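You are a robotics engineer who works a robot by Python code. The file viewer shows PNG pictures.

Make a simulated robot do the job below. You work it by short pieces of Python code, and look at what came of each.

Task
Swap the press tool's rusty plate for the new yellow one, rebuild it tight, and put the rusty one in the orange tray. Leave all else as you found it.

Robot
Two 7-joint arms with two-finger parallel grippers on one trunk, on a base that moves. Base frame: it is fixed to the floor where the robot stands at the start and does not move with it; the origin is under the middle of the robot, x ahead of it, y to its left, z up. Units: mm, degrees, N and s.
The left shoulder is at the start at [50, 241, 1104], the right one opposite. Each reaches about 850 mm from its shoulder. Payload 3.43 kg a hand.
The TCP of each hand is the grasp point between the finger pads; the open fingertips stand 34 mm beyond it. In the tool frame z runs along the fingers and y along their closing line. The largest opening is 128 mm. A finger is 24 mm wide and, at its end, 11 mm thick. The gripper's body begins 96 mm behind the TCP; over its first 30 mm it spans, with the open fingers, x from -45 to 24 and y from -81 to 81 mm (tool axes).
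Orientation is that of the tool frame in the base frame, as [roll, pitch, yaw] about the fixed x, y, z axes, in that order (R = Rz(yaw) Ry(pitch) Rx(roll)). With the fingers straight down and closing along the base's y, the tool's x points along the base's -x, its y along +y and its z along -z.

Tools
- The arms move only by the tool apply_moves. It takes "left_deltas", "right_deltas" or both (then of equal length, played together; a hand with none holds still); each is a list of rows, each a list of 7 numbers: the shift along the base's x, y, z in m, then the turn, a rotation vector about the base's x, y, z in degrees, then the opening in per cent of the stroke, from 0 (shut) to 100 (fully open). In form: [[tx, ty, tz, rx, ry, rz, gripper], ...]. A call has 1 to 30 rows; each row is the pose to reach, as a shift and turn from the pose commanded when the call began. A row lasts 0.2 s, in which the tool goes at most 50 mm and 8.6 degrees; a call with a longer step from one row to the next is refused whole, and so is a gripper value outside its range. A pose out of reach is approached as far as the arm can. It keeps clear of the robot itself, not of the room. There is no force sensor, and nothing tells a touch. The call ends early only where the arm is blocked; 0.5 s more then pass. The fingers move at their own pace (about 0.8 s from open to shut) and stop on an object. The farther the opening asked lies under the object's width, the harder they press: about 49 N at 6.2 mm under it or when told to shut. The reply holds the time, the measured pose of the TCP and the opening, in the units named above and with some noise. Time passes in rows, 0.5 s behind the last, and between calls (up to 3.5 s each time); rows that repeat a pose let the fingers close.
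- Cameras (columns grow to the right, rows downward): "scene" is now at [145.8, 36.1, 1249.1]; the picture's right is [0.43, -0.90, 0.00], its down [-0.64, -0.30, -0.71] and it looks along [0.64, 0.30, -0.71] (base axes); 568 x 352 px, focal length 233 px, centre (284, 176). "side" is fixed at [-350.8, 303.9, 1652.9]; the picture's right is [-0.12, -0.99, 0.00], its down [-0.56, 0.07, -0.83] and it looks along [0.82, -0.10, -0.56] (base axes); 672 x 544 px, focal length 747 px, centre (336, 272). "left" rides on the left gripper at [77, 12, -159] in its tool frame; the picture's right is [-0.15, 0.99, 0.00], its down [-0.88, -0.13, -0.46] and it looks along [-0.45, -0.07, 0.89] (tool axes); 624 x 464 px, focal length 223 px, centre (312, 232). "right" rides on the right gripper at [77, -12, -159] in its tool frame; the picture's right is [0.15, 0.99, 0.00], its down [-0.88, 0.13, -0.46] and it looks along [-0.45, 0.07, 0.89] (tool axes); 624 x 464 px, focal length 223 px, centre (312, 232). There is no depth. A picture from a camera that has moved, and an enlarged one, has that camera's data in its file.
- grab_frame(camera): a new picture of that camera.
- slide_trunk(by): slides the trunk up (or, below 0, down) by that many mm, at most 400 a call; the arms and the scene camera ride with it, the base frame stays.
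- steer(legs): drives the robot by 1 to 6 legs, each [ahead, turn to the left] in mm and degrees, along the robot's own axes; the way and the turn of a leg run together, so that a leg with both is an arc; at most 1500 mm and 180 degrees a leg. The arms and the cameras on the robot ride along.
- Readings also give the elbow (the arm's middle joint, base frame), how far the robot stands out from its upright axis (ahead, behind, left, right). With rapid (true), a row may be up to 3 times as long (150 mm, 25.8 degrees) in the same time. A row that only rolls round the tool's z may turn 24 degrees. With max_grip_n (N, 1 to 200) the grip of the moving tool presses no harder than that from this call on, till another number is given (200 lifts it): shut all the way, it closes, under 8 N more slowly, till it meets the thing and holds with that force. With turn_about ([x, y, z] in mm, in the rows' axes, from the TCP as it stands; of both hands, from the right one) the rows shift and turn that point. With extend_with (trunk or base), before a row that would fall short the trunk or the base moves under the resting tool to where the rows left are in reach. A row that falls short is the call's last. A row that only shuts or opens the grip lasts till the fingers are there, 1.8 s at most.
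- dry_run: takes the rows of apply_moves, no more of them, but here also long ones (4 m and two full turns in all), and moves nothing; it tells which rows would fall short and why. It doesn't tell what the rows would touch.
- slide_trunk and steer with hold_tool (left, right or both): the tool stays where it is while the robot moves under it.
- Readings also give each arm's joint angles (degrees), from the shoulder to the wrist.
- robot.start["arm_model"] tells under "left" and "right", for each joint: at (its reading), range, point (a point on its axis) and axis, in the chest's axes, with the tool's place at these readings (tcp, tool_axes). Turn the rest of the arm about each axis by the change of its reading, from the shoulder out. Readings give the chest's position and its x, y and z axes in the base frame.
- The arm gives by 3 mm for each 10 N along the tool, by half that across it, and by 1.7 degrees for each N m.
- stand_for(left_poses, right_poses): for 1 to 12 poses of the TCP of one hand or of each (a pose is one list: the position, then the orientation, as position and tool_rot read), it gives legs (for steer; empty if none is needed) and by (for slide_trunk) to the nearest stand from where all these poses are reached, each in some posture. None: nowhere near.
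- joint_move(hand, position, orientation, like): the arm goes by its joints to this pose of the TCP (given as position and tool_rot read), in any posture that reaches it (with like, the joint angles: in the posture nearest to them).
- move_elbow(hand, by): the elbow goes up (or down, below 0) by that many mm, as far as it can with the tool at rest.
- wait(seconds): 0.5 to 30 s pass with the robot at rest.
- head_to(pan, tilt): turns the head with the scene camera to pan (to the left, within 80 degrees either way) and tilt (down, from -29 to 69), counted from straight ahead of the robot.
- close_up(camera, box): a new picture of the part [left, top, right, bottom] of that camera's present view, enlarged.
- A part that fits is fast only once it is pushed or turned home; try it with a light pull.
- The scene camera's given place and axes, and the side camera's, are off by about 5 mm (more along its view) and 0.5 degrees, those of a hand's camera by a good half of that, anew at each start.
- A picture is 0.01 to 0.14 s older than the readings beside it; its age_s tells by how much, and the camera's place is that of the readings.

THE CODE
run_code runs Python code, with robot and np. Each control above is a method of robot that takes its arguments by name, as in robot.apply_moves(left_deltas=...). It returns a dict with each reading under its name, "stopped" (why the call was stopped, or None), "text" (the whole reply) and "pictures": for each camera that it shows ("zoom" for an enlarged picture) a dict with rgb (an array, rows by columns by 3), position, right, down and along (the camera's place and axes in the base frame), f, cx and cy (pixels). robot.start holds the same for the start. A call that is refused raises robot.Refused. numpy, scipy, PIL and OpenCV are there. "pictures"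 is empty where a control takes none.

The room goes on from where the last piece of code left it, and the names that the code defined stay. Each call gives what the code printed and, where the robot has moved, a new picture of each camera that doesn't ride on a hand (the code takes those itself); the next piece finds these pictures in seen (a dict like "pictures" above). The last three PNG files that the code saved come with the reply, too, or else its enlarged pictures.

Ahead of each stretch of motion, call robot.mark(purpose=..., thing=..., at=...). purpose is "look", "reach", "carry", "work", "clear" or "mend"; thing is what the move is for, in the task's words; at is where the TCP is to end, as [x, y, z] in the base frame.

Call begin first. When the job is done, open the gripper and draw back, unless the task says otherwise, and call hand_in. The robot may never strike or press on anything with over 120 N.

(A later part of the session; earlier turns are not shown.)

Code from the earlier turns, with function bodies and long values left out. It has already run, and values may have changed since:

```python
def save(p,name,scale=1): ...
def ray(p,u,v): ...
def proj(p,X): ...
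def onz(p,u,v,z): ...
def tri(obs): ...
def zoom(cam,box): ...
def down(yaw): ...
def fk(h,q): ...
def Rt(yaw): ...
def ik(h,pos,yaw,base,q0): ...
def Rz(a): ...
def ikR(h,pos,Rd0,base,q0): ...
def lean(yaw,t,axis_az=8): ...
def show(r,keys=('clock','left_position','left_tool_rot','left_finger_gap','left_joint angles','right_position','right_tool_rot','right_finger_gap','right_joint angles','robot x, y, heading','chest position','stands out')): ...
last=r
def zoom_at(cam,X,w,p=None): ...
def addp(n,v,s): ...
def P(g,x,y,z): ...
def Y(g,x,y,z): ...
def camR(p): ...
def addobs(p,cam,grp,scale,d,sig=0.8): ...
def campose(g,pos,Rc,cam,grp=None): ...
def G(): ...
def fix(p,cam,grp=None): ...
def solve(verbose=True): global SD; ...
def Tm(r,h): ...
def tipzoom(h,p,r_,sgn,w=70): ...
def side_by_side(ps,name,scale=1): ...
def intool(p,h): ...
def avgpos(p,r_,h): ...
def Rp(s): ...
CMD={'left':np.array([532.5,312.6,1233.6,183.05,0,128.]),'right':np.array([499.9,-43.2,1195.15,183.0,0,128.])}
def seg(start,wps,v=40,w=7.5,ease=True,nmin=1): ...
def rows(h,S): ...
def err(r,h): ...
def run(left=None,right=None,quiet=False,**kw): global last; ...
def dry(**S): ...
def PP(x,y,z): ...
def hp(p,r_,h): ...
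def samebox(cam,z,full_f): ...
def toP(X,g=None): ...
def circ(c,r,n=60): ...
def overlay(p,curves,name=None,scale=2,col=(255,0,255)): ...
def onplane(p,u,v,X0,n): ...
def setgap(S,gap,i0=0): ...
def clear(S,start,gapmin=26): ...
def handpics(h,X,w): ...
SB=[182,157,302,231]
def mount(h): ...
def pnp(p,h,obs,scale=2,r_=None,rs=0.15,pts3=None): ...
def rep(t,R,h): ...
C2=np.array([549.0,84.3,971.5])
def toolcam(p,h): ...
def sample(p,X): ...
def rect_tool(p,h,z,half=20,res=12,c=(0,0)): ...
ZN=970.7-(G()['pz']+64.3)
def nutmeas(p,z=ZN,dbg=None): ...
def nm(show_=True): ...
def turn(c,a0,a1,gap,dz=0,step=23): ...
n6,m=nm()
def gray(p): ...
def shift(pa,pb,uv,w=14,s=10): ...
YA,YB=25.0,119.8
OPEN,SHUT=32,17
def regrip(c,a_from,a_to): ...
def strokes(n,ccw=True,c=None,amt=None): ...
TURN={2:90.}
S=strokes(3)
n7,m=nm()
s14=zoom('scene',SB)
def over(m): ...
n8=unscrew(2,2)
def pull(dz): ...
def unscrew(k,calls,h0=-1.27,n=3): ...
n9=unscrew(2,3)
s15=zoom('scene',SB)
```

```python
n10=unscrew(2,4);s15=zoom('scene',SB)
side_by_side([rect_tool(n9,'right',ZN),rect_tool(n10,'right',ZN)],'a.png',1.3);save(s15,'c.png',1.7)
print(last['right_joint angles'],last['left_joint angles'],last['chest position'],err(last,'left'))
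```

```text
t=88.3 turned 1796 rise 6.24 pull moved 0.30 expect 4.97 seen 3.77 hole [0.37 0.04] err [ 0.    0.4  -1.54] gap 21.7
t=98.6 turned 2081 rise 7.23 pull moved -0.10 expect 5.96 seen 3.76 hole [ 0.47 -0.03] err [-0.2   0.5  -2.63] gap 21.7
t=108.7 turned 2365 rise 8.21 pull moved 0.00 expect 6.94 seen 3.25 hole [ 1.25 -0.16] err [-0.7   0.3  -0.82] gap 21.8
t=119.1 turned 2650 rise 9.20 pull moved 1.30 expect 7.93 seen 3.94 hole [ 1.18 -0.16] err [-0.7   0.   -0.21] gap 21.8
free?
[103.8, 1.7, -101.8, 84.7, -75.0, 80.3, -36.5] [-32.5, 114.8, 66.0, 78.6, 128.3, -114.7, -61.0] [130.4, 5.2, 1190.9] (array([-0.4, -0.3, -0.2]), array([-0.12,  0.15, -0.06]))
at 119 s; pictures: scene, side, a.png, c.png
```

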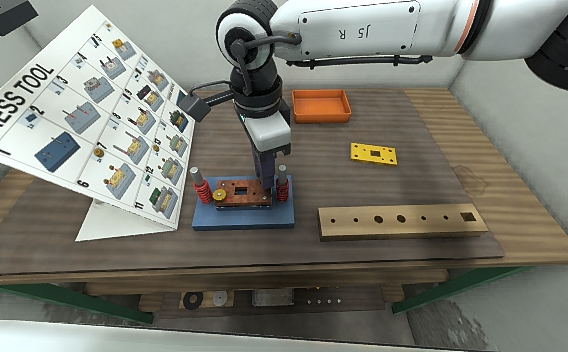

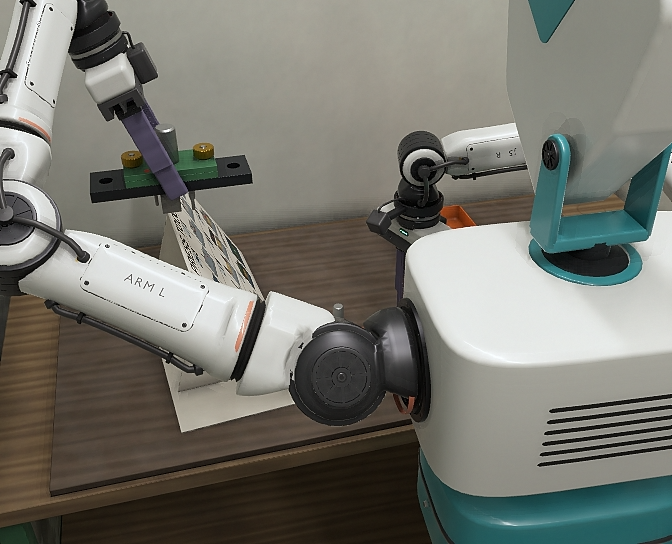

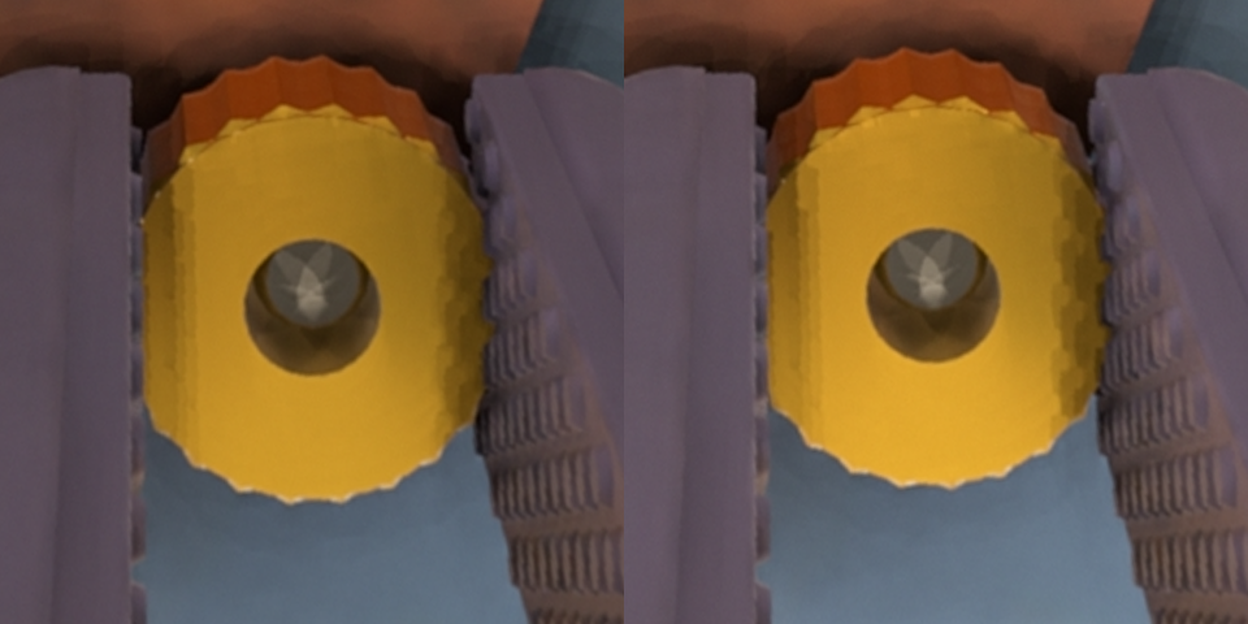

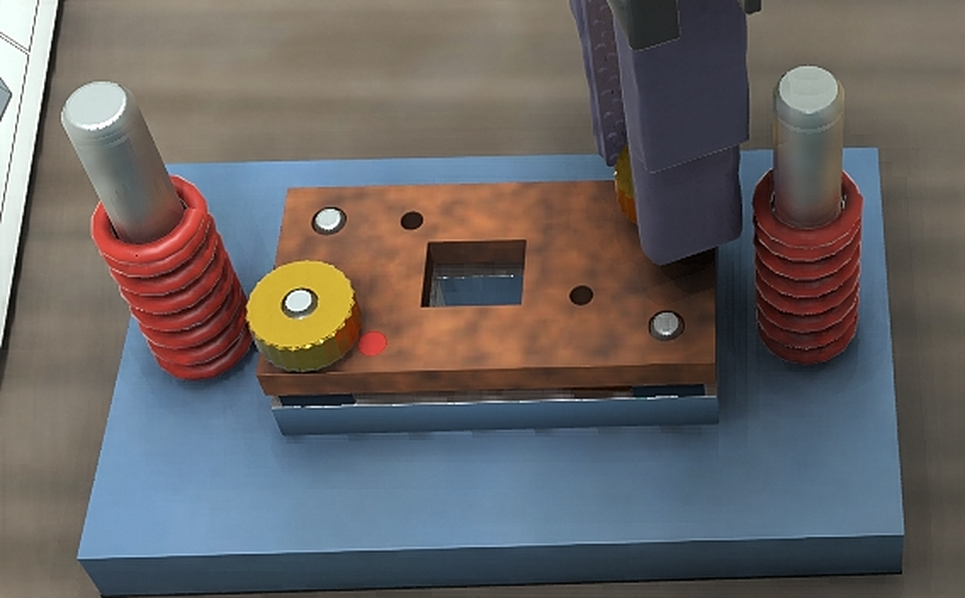

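```python
FREE2=CMD['right'].copy()
robot.mark(purpose='carry',thing='far right nut',at=[612,22,921])
z0=last['right_position'][2]
r=run(right=[FREE2+[0,0,dz,0,0,0] for dz in (2,4.5,6)])
print(r['right_position'][2]-z0)
n11,m=nm();s16=zoom('scene',SB)
side_by_side([rect_tool(n10,'right',ZN),rect_tool(n11,'right',ZN)],'a.png',1.3);save(s16,'c.png',1.7)
```

```text
t=120.0 right cmd [549.    84.3  986.41 119.8    0.    17.  ] err [-0.3   0.   -1.21] rot [ 0.04  0.14 -0.1 ] gap 21.8 q [104.3, 1.8, -101.3, 84.6, -74.5, 80.9, -36.5] chest z 1190.9
5.0
{'hole': [1.16, -0.15], 'hd': 8.31, 'stud': [0.01, 0.15], 'sd': 6.26} nut top over stud tip -2.74
at 120 s; pictures: scene, side, a.png, c.png
```

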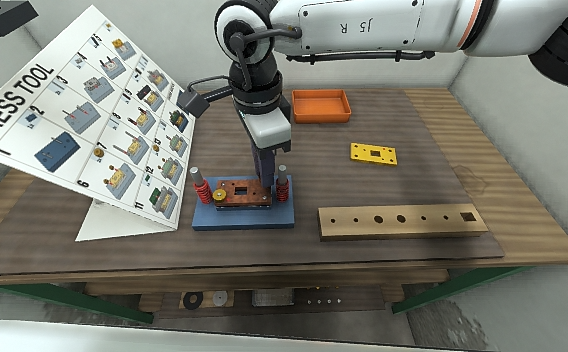

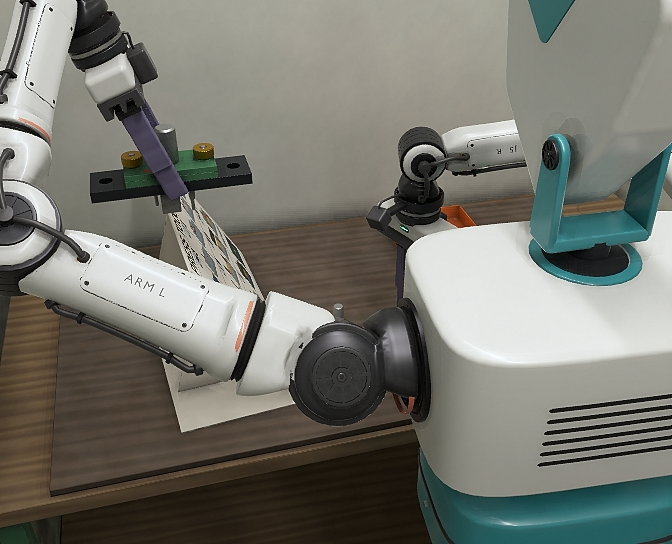

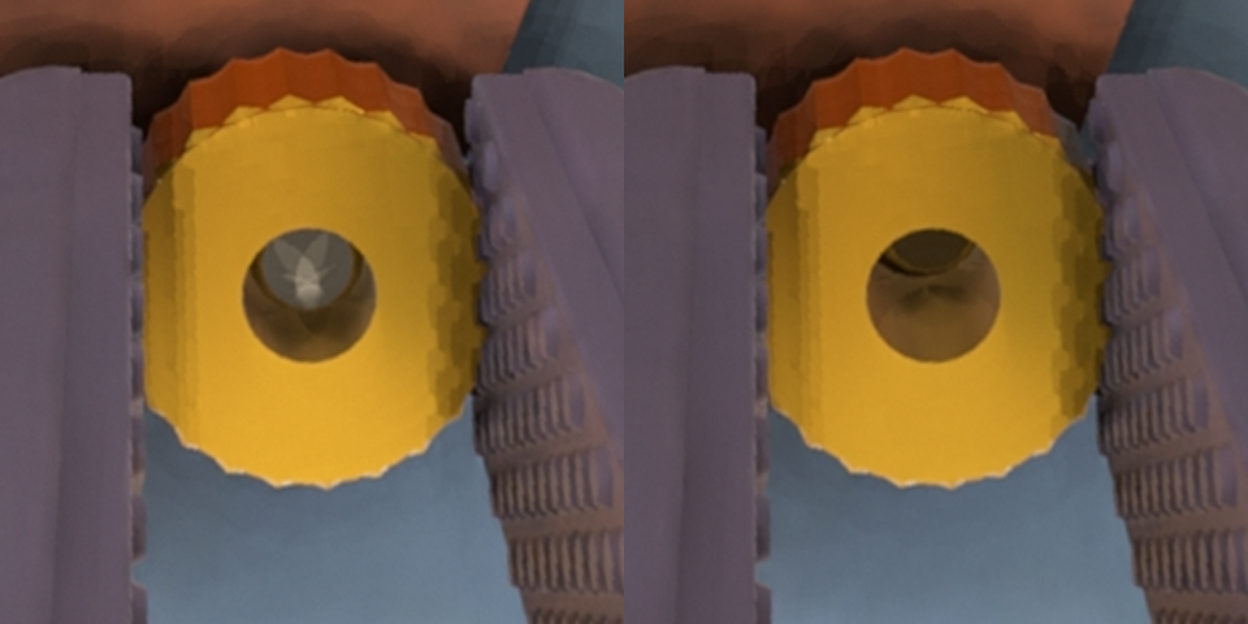

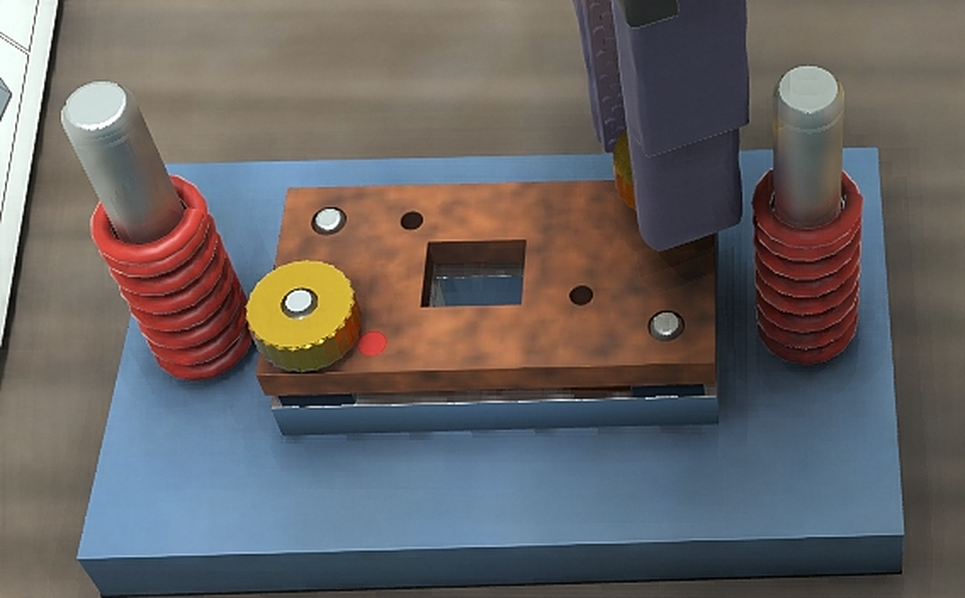

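```python
D2=np.array([650,25,922.8]);YD=80
robot.mark(purpose='carry',thing='far right nut',at=[float(x) for x in D2])
c=CMD['right']
S=seg(c,[c+[0,0,14,0,0,0]],v=8,ease=False)
S+=seg(S[-1],[[562,88,1010,116,0,SHUT],[612,62,995,100,0,SHUT],[645,30,955,84,0,SHUT],[*(D2+[0,0,8]),YD,0,SHUT]],v=28)
S+=[np.r_[D2+[0,0,3],YD,0,SHUT],np.r_[D2,YD,0,SHUT]]
print(len(S),clear(S,c,22));print(np.array(S).round().tolist())
d=robot.dry_run(right_deltas=rows('right',S))['text'];print(d)
if d.startswith('every') and clear(S,c,22)>1:
    r=run(right=S)
    n12,m=nm();s17=zoom_at('scene',[650,25,900],95)
    side_by_side([rect_tool(n11,'right',ZN),rect_tool(n12,'right',ZN)],'a.png',1.3);save(s17,'c.png',2)
```

```text
12 2.9
[[549.0, 84.0, 993.0, 120.0, 0.0, 17.0], [549.0, 84.0, 1000.0, 120.0, 0.0, 17.0], [557.0, 87.0, 1008.0, 118.0, 0.0, 17.0], [574.0, 85.0, 1009.0, 112.0, 0.0, 17.0], [597.0, 73.0, 1002.0, 105.0, 0.0, 17.0], [615.0, 60.0, 993.0, 99.0, 0.0, 17.0], [631.0, 45.0, 979.0, 92.0, 0.0, 17.0], [643.0, 32.0, 960.0, 85.0, 0.0, 17.0], [649.0, 26.0, 941.0, 81.0, 0.0, 17.0], [650.0, 25.0, 931.0, 80.0, 0.0, 17.0], [650.0, 25.0, 926.0, 80.0, 0.0, 17.0], [650.0, 25.0, 923.0, 80.0, 0.0, 17.0]]
every row is in reach
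t=122.9 right cmd [650.   25.  922.8  80.    0.   17. ] err [ 0.   0.6 -1.9] rot [-0.12 -0.08  0.3 ] gap 21.8 q [97.1, 5.4, -108.0, 68.7, -76.8, 76.7, -16.6] chest z 1190.9
{'hole': [1.16, -0.15], 'hd': 8.25, 'stud': [0.04, 0.08], 'sd': 6.58} nut top over stud tip -2.67
at 123 s; pictures: scene, side, a.png, c.png
```

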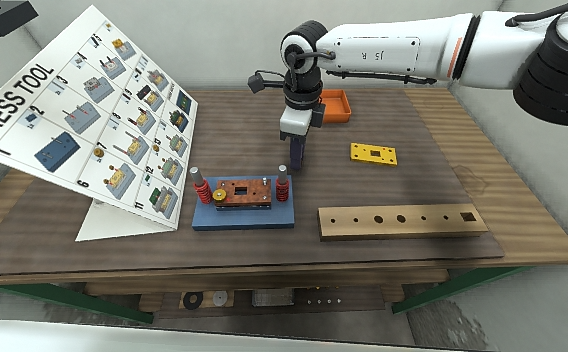

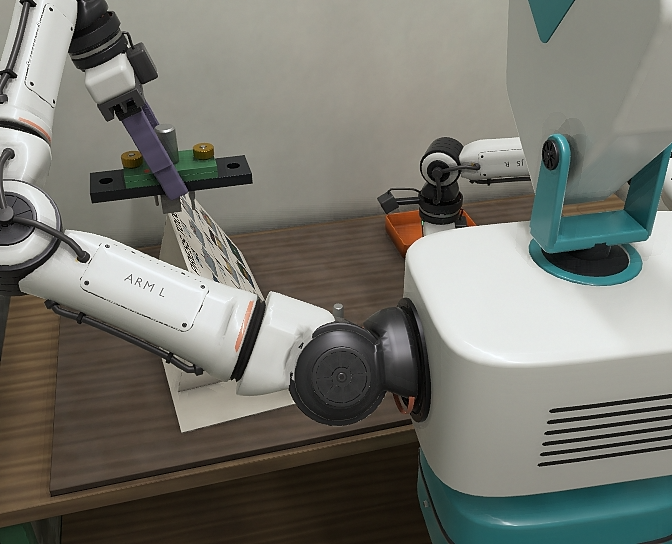

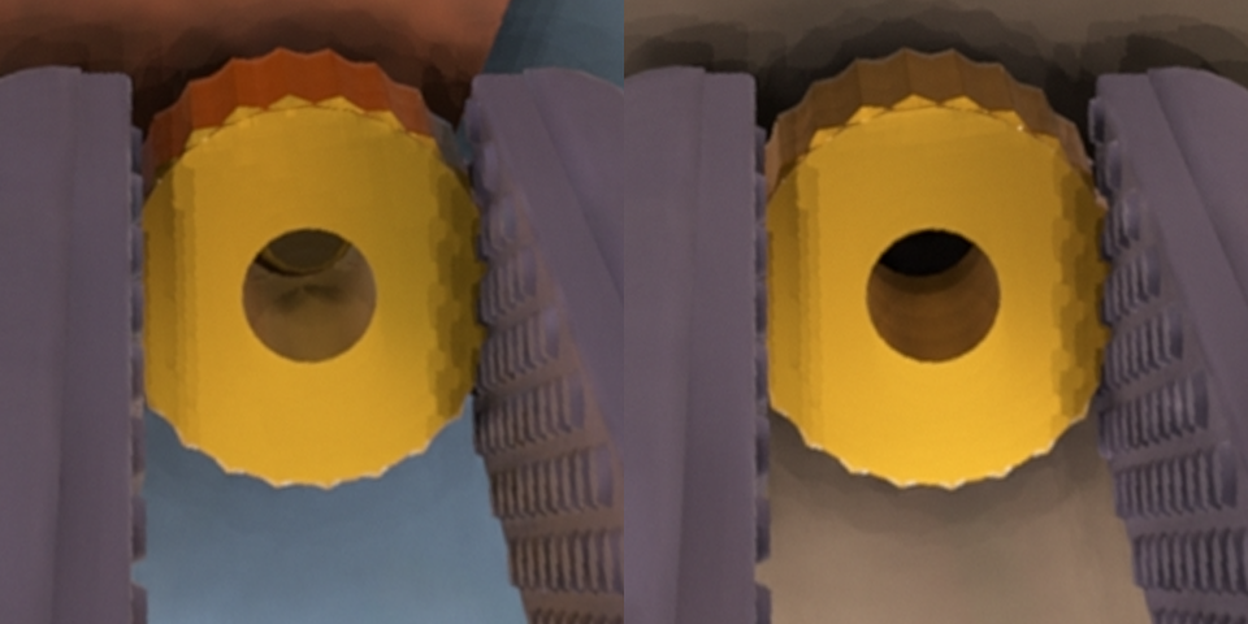

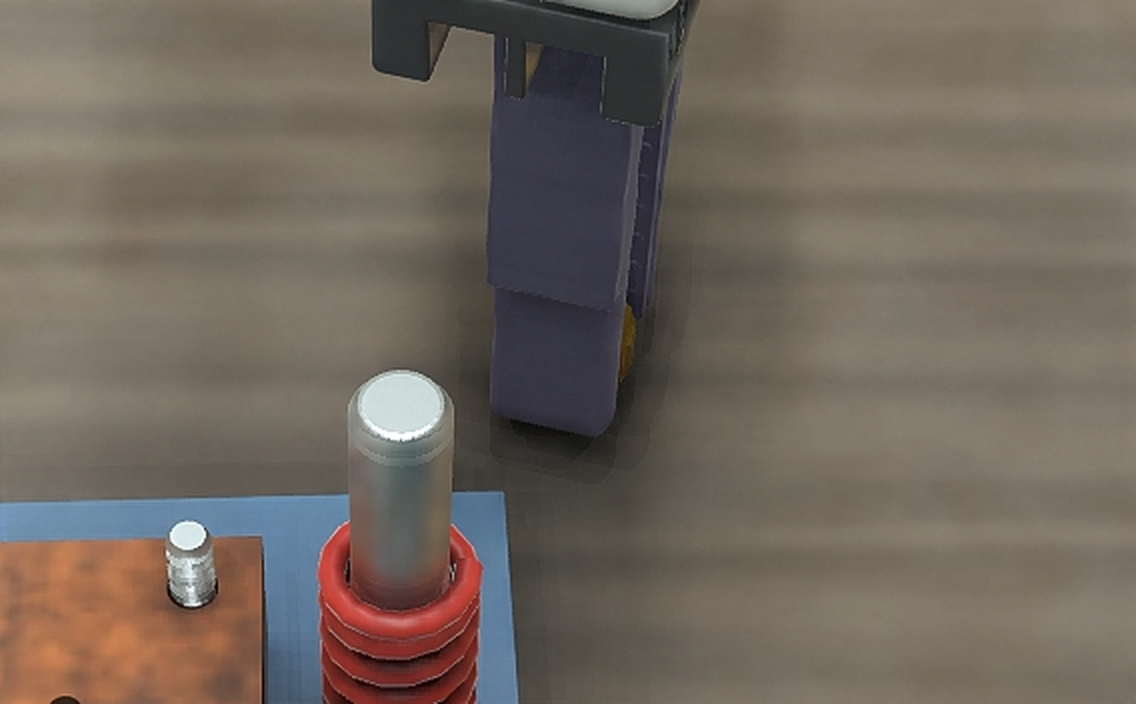

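```python
robot.mark(purpose='clear',thing='far right nut',at=[650,25,960])
r=run(right=[np.r_[D2,YD,0,36]],quiet=True)
n13,m=nm()
C1=C2+(PP(-17,43,0)-PP(17,-43,0));print(C1)
robot.mark(purpose='reach',thing='near left nut on the rusty plate',at=[float(x) for x in C1])
c=CMD['right']
S=seg(c,[[649,26,950,78,0,36],[625,60,1005,62,0,36],[560,130,1025,40,0,36],[*(C1+[0,0,32]),YA,0,36]],v=34)
print(len(S),clear(S,c,22))
d=robot.dry_run(right_deltas=rows('right',S+[np.r_[C1,YA,0,36],np.r_[C1,YB,0,36]]))['text'];print(d)
if d.startswith('every') and clear(S,c,22)>1:
    r=run(right=S)
    pr6,r6=handpics('right',PP(0,5,55),280)
    s18=zoom('scene',[182,135,322,222])
    save(r6,'b.png',2);save(s18,'c.png',2)
side_by_side([rect_tool(n12,'right',ZN),rect_tool(n13,'right',ZN)],'a.png',1)
```

```text
{'hole': [1.29, -0.24], 'hd': 8.18, 'stud': [0.14, -0.03], 'sd': 6.43} nut top over stud tip -2.74
[502.91 164.47 971.5 ]
10 3.4
every row is in reach
t=126.1 right cmd [ 502.91  164.47 1003.5    25.      0.     36.  ] err [-1.01  1.03 -1.2 ] rot [-0.27  0.1   0.  ] gap 35.8 q [111.3, -13.8, -104.5, 75.3, -64.5, 77.6, 61.6] chest z 1193.4
at 126 s; pictures: scene, side, b.png, c.png, a.png
```

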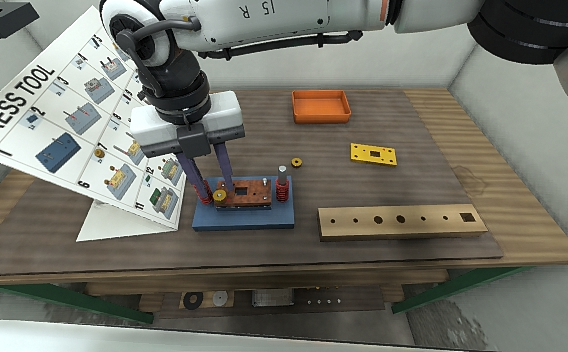

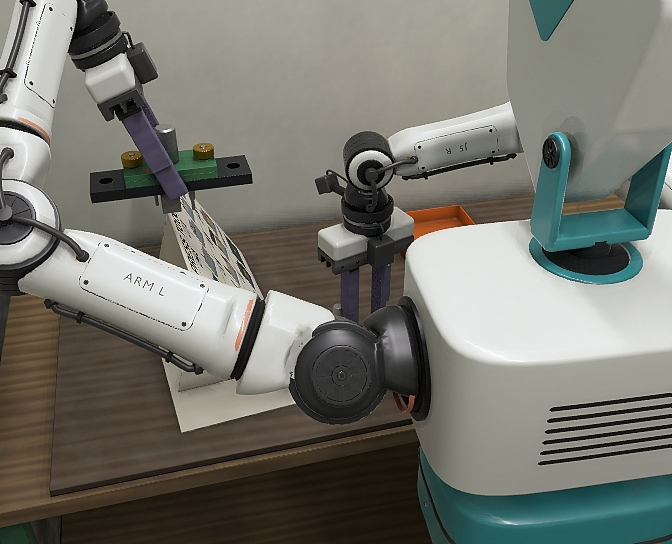

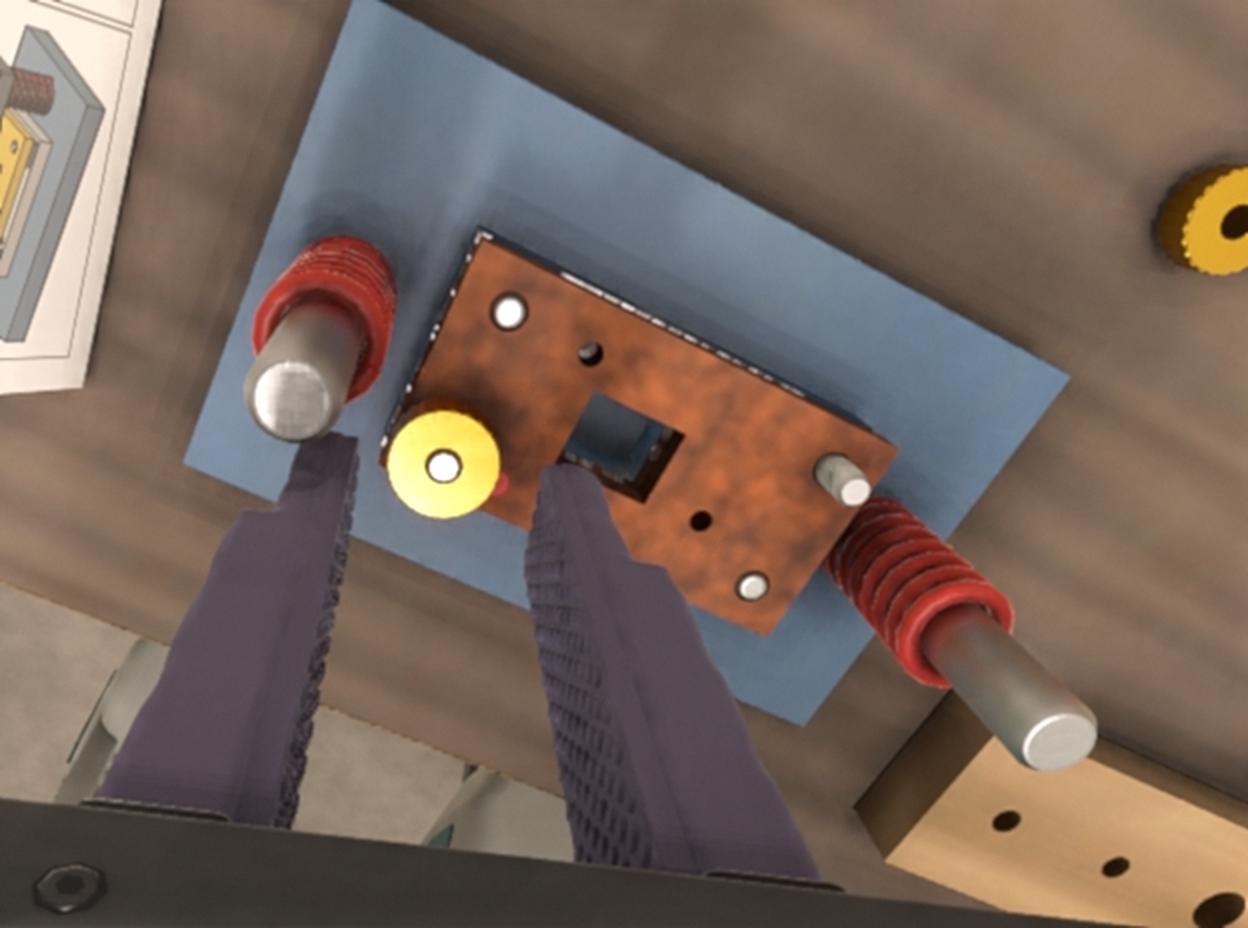

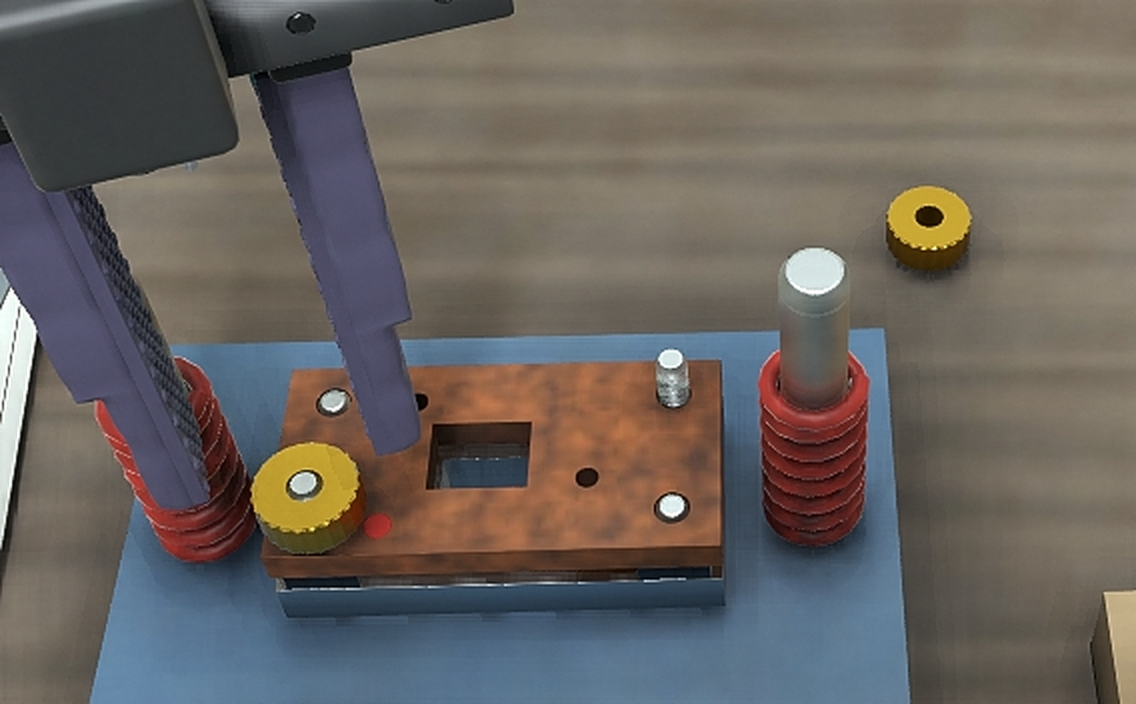

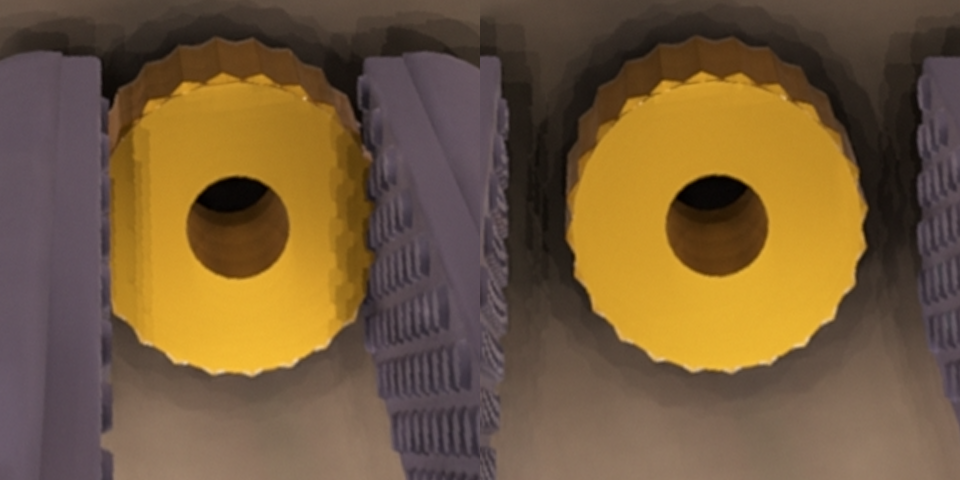

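```python
o6={'Lpillar top':(293,398),'Rpillar top':(1057,741),'low stud':(444,466),'low stud2':(853,490),'dowel':(752,586),'dowel2':(509,312),'rust BR top':(897,449),'rust FR top':(767,636),'base FL top':(184,462),'base BR top':(1070,376),'base FR top':(803,726),'rust BL top':(484,240)}
addobs(r6,'right','r3',2,o6,1.0)
solve()
t,R,e=pnp(r6,'right',o6);rep(t,R,'right');print(e,PP(-17,43,88),toP(t))
C1=PP(-17,43,88)-(t-CMD['right'][:3]);print(C1)
```

```text
rms 0.5590684309759508 n 241
scene_t0=-3.96±0.59; scene_r0=-0.23±0.08; scene_t1=5.11±0.83; scene_r1=0.20±0.07; scene_t2=1.07±0.91; scene_r2=-0.48±0.06; side_t0=-3.73±1.78; side_r0=0.08±0.09; side_t1=0.68±1.87; side_r1=-0.06±0.09; side_t2=-4.29±1.93; side_r2=0.01±0.06; left_t0=-0.04±0.38; left_r0=-0.08±0.07; left_t1=1.43±0.49; left_r1=0.16±0.06; left_t2=-1.46±0.88; left_r2=0.14±0.06; right_t0=-0.54±0.39; right_r0=-0.03±0.08; right_t1=2.12±0.49; right_r1=0.02±0.07; right_t2=3.86±0.88; right_r2=0.08±0.06; px=525.25±0.26; py=124.98±0.27; pz=882.72±0.88; pyaw=8.31±0.07; bw=59.84±0.11; bl=99.84±0.16; bh=21.64±0.21; dw=27.74±0.07; dl=54.79±0.09; dh=35.37±0.28; rb=41.62±0.26; rt=51.16±0.26; kw=27.80±0.09; kl=96.80±0.15; kb=81.82±0.29; kt=95.26±0.27; gt=111.29±0.29; sh=156.33±0.37; pil=77.96±0.14; pilh=120.47±0.31; sx=17.03±0.10; sy=42.98±0.09; ust=126.42±0.31; lst=66.41±0.31; dow=52.46±0.29; yx=701.74±0.61; yy=-165.65±0.56; yyaw=176.10±0.12; usy=42.95±0.10; fx=11.70±0.10; fo=1.06±0.28; fz=33.70±0.57
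seen TCP [ 501.2   164.51 1003.46] minus cmd [-1.7   0.04 -0.04] rot [-0.15  0.09  0.21]
0.27539551055178796 [502.21 165.08 970.72] [-18.08  42.59 120.74]
[503.92 165.04 970.76]
at 126 s; pictures: none, as the robot has not moved
```

```python
C1=np.array([503.7,164.9,971.3])
S=seg(CMD['right'],[[*C1,YA,0,36]],v=16)+[np.r_[C1,YA,0,SHUT]]
r=run(right=S)
NP1=[];p,m=nm();NP1.append((0,p,m))
robot.mark(purpose='work',thing='near left nut on the rusty plate',at=[float(x) for x in C1])
S=turn(C1,YA,YB,SHUT,step=23.8)
S+=regrip(C1,YB,YA)+turn(C1,YA,YB,SHUT,step=23.8)+regrip(C1,YB,YA)+turn(C1,YA,YB,SHUT,step=23.8)
r=run(right=S);TURN[1]=3*(YB-YA)
p,m=nm();NP1.append((TURN[1],p,m));s19=zoom('scene',SB)
side_by_side([rect_tool(x[1],'right',ZN) for x in NP1],'a.png',1.3);save(s19,'c.png',1.7)
```

```text
t=127.7 right cmd [503.7 164.9 971.3  25.    0.   17. ] err [-0.6 -0.2 -0.6] rot [-0.4   0.14  0.1 ] gap 22.2 q [108.2, -14.6, -107.1, 75.4, -66.5, 74.8, 61.9] chest z 1193.4
{'hole': [-0.82, 0.07], 'hd': 8.44, 'stud': [-1.28, 0.16], 'sd': 6.22} nut top over stud tip -1.11
t=135.2 right cmd [503.7 164.9 971.3 119.8   0.   17. ] err [-0.6  1.  -1.6] rot [0.09 0.05 0.3 ] gap 21.6 q [102.2, -12.8, -100.4, 76.0, -75.1, 80.3, -30.6] chest z 1193.1
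{'hole': [-1.0, 0.06], 'hd': 8.59, 'stud': [-1.12, 0.05], 'sd': 6.17} nut top over stud tip -0.29
at 135 s; pictures: scene, side, a.png, c.png
```

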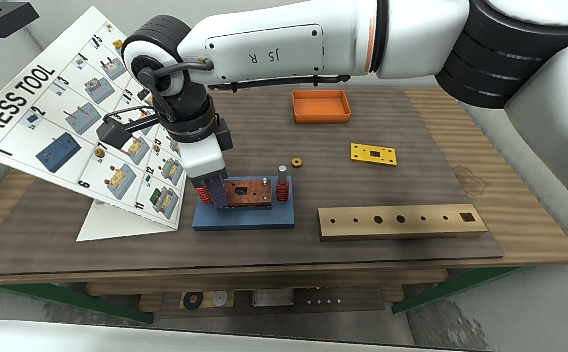

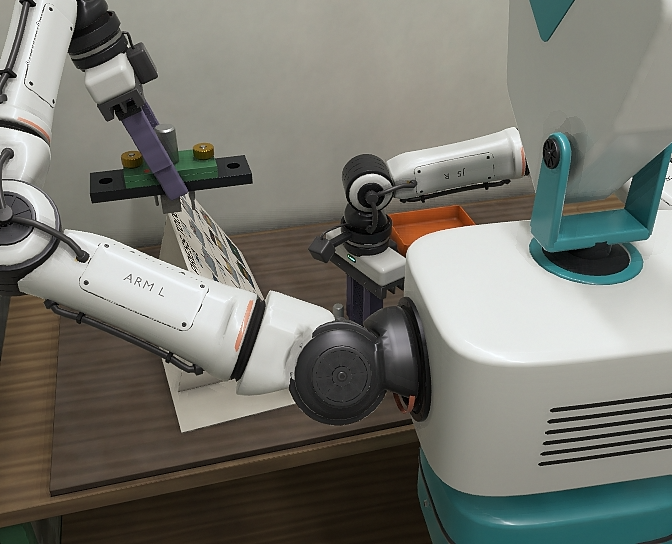

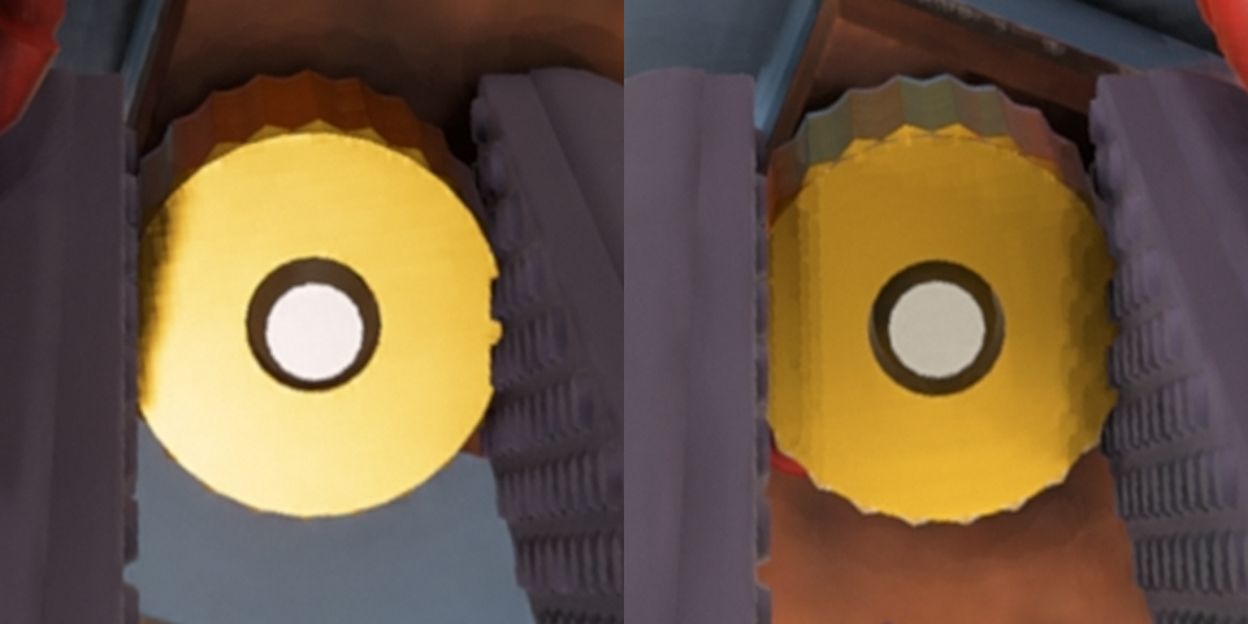

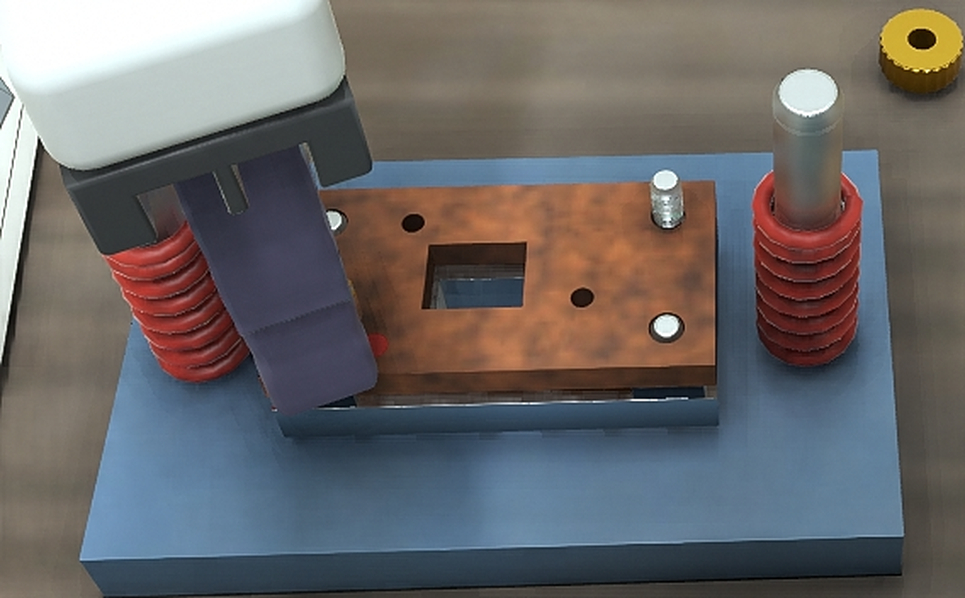

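```python
def studedge(p,m):
    res=12;half=20;im=rect_tool(p,'right',ZN,half,res).astype(float)
    return im
for i in range(4):
    sh=np.array([-0.7,-0.3,0]) if i==0 else np.zeros(3)
    r=run(right=[CMD['right']+np.r_[sh+[0,0,0.99],0,0,0]],quiet=True)
    r=run(right=strokes(3),quiet=True);TURN[1]+=3*(YB-YA)
    p,m=nm(False);NP1.append((TURN[1],p,m))
    print(f"t={r['clock']} turned {TURN[1]:.0f} rise {TURN[1]/288:.2f} seen {over(m):.2f} hole {m['hole']} err {err(r,'right')[0]}")
    if r['stopped']: break
side_by_side([rect_tool(x[1],'right',ZN,9,20) for x in NP1[2:]]+[rect_tool(n9,'right',ZN,9,20)],'a.png',1)
s19=zoom('scene',SB);save(s19,'c.png',1.7)
```

```text
t=145.2 turned 569 rise 1.97 seen 0.61 hole [0.11 0.05] err [-0.6   0.1  -1.19]
t=155.5 turned 853 rise 2.96 seen 1.50 hole [-0.08  0.04] err [0.1  0.1  0.22]
t=165.3 turned 1138 rise 3.95 seen 2.45 hole [-0.23  0.07] err [ 0.1   0.   -0.27]
t=175.4 turned 1422 rise 4.94 seen 2.72 hole [0.35 0.02] err [ 0.4  -0.4  -0.46]
at 175 s; pictures: scene, side, a.png, c.png
```

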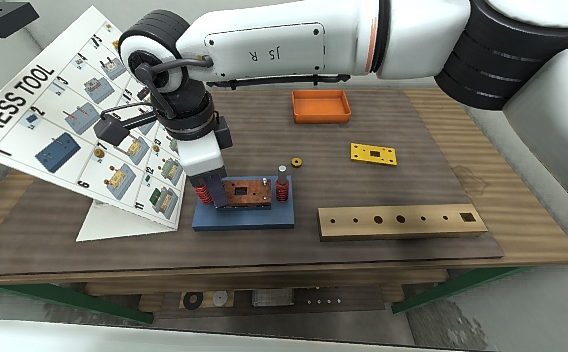

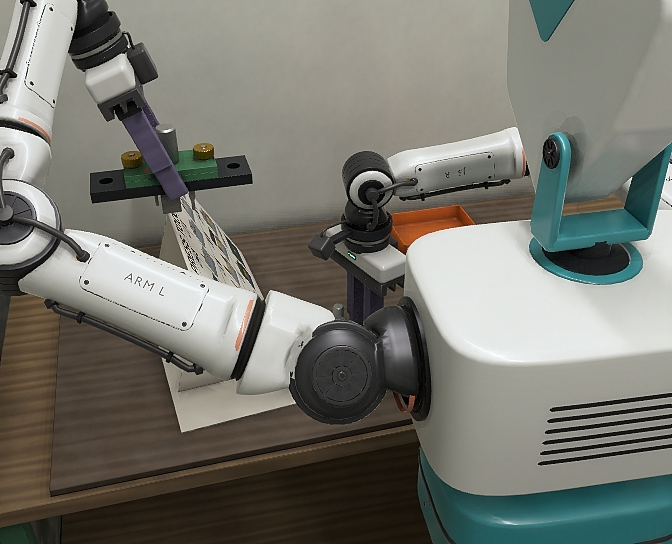

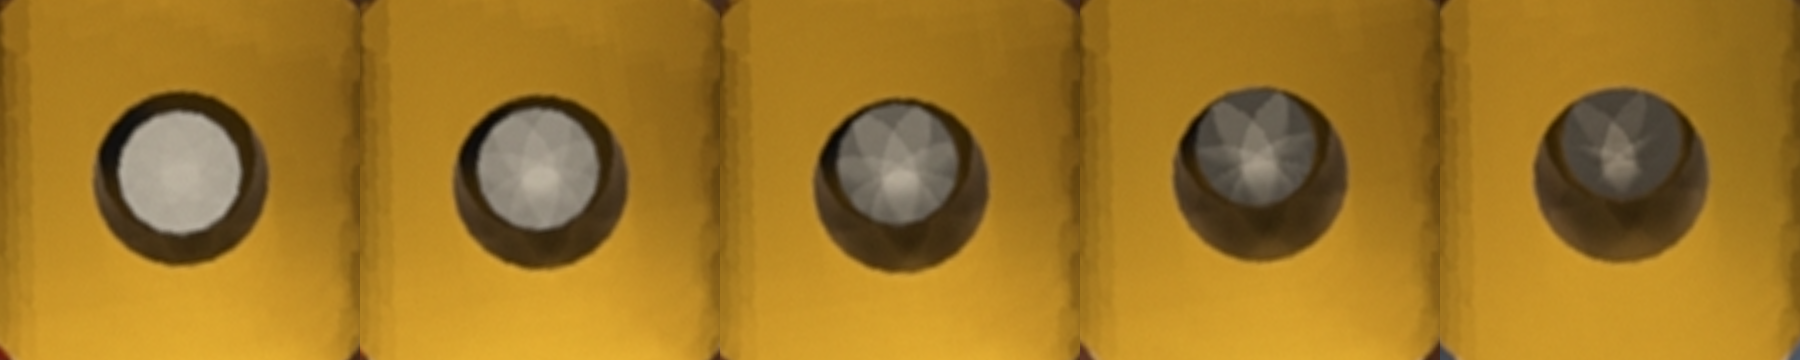

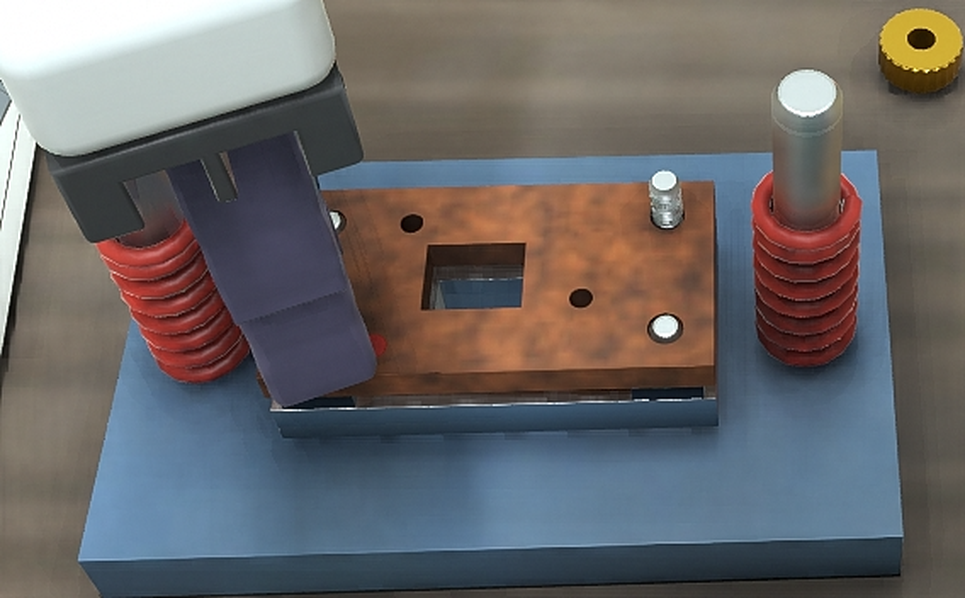

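```python
r=run(right=[CMD['right']+[0,0,0.99,0,0,0]],quiet=True)
r=run(right=strokes(3),quiet=True);TURN[1]+=3*(YB-YA)
p,m=nm(False);NP1.append((TURN[1],p,m));print(TURN[1],m['hole'],last['right_position'])
c=CMD['right'][:3].copy();c2=c+[0,0,3.0]
S=regrip(c,YB,YA)+[np.r_[c2,YA,0,SHUT]]+turn(c2,YA,YB,SHUT,step=23.8)
r=run(right=S);TURN[1]+=YB-YA
p,m=nm(False);NP1.append((TURN[1],p,m));print(TURN[1],m['hole'],last['right_position'])
side_by_side([rect_tool(x[1],'right',ZN,9,20) for x in NP1[-3:]]+[rect_tool(n9,'right',ZN,9,20),rect_tool(n10,'right',ZN,9,20)],'a.png',1)
```

```text
1706.4 [0.21 0.03] [502.6, 164.8, 976.0]
t=189.5 right cmd [503.   164.6  979.25 119.8    0.    17.  ] err [-0.6   0.5  -0.55] rot [ 0.04  0.14 -0.1 ] gap 21.6 q [101.6, -12.3, -98.2, 76.1, -76.3, 82.4, -30.0] chest z 1193.0
1801.2 [-0.38 -0.02] [502.4, 165.1, 978.7]
at 189 s; pictures: scene, side, a.png
```

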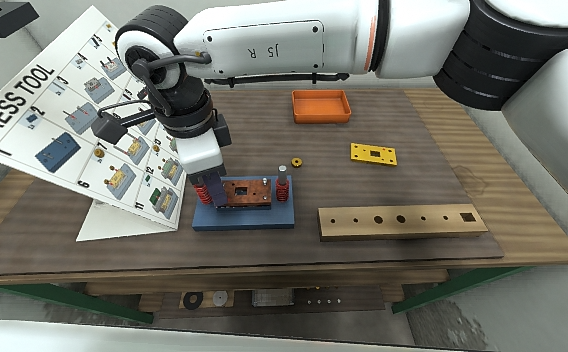

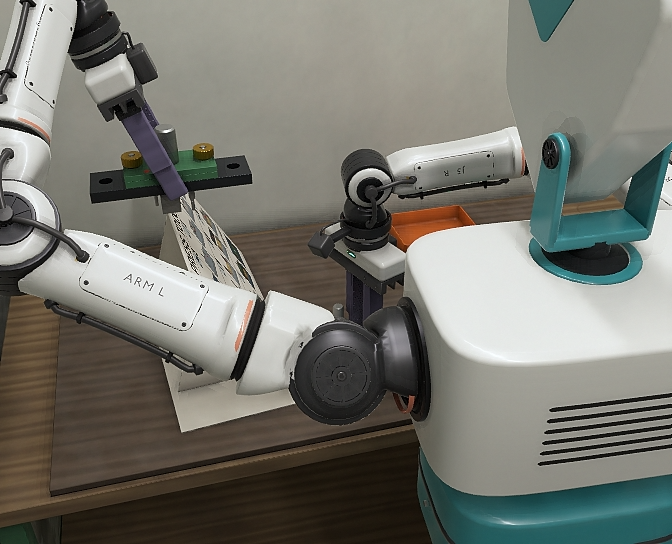

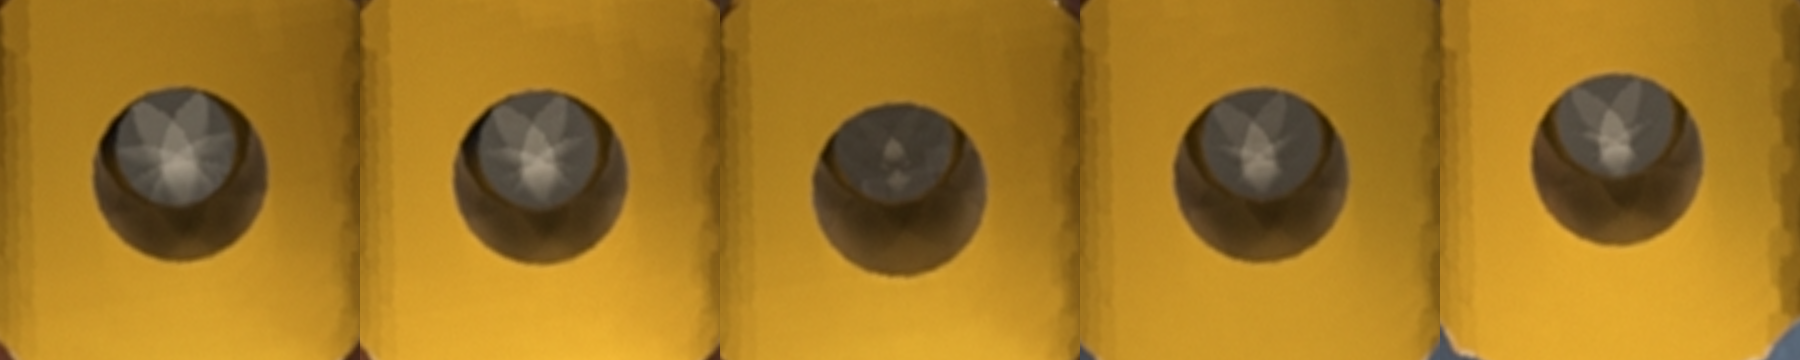

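```python
D1=np.array([642,85,920.3])
robot.mark(purpose='carry',thing='near left nut',at=[float(x) for x in D1])
c=CMD['right']
S=seg(c,[c+[0,0,20,0,0,0]],v=7,ease=False)
S+=seg(S[-1],[[520,158,1014,116,0,SHUT],[590,118,1002,98,0,SHUT],[636,90,955,83,0,SHUT],[*(D1+[0,0,8]),YD,0,SHUT]],v=32)
S+=[np.r_[D1+[0,0,3],YD,0,SHUT],np.r_[D1,YD,0,SHUT]]
print(len(S),clear(S,c,22));print(np.array(S).round().tolist())
d=robot.dry_run(right_deltas=rows('right',S))['text'];print(d)
if d.startswith('every') and clear(S,c,22)>0.8:
    r=run(right=S)
    n14,m=nm();s20=zoom('scene',[182,135,322,222])
    save(s20,'c.png',2);save(dict(rgb=rect_tool(n14,'right',ZN)),'a.png')
```

```text
13 3.9
[[503.0, 165.0, 986.0, 120.0, 0.0, 17.0], [503.0, 165.0, 993.0, 120.0, 0.0, 17.0], [503.0, 165.0, 999.0, 120.0, 0.0, 17.0], [512.0, 161.0, 1010.0, 118.0, 0.0, 17.0], [533.0, 152.0, 1013.0, 113.0, 0.0, 17.0], [561.0, 135.0, 1009.0, 106.0, 0.0, 17.0], [588.0, 119.0, 1003.0, 99.0, 0.0, 17.0], [612.0, 105.0, 988.0, 91.0, 0.0, 17.0], [632.0, 93.0, 964.0, 85.0, 0.0, 17.0], [640.0, 87.0, 941.0, 81.0, 0.0, 17.0], [642.0, 85.0, 928.0, 80.0, 0.0, 17.0], [642.0, 85.0, 923.0, 80.0, 0.0, 17.0], [642.0, 85.0, 920.0, 80.0, 0.0, 17.0]]
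every row is in reach
t=192.4 right cmd [642.   85.  920.3  80.    0.   17. ] err [-0.4 -0.8  0. ] rot [-0.2   0.03  0.1 ] gap 21.6 q [94.1, -4.7, -104.9, 58.7, -78.5, 79.2, -15.3] chest z 1193.0
{'hole': [-0.4, -0.02], 'hd': 8.31, 'stud': [-1.45, 0.15], 'sd': 6.76} nut top over stud tip -2.51
at 192 s; pictures: scene, side, c.png, a.png
```

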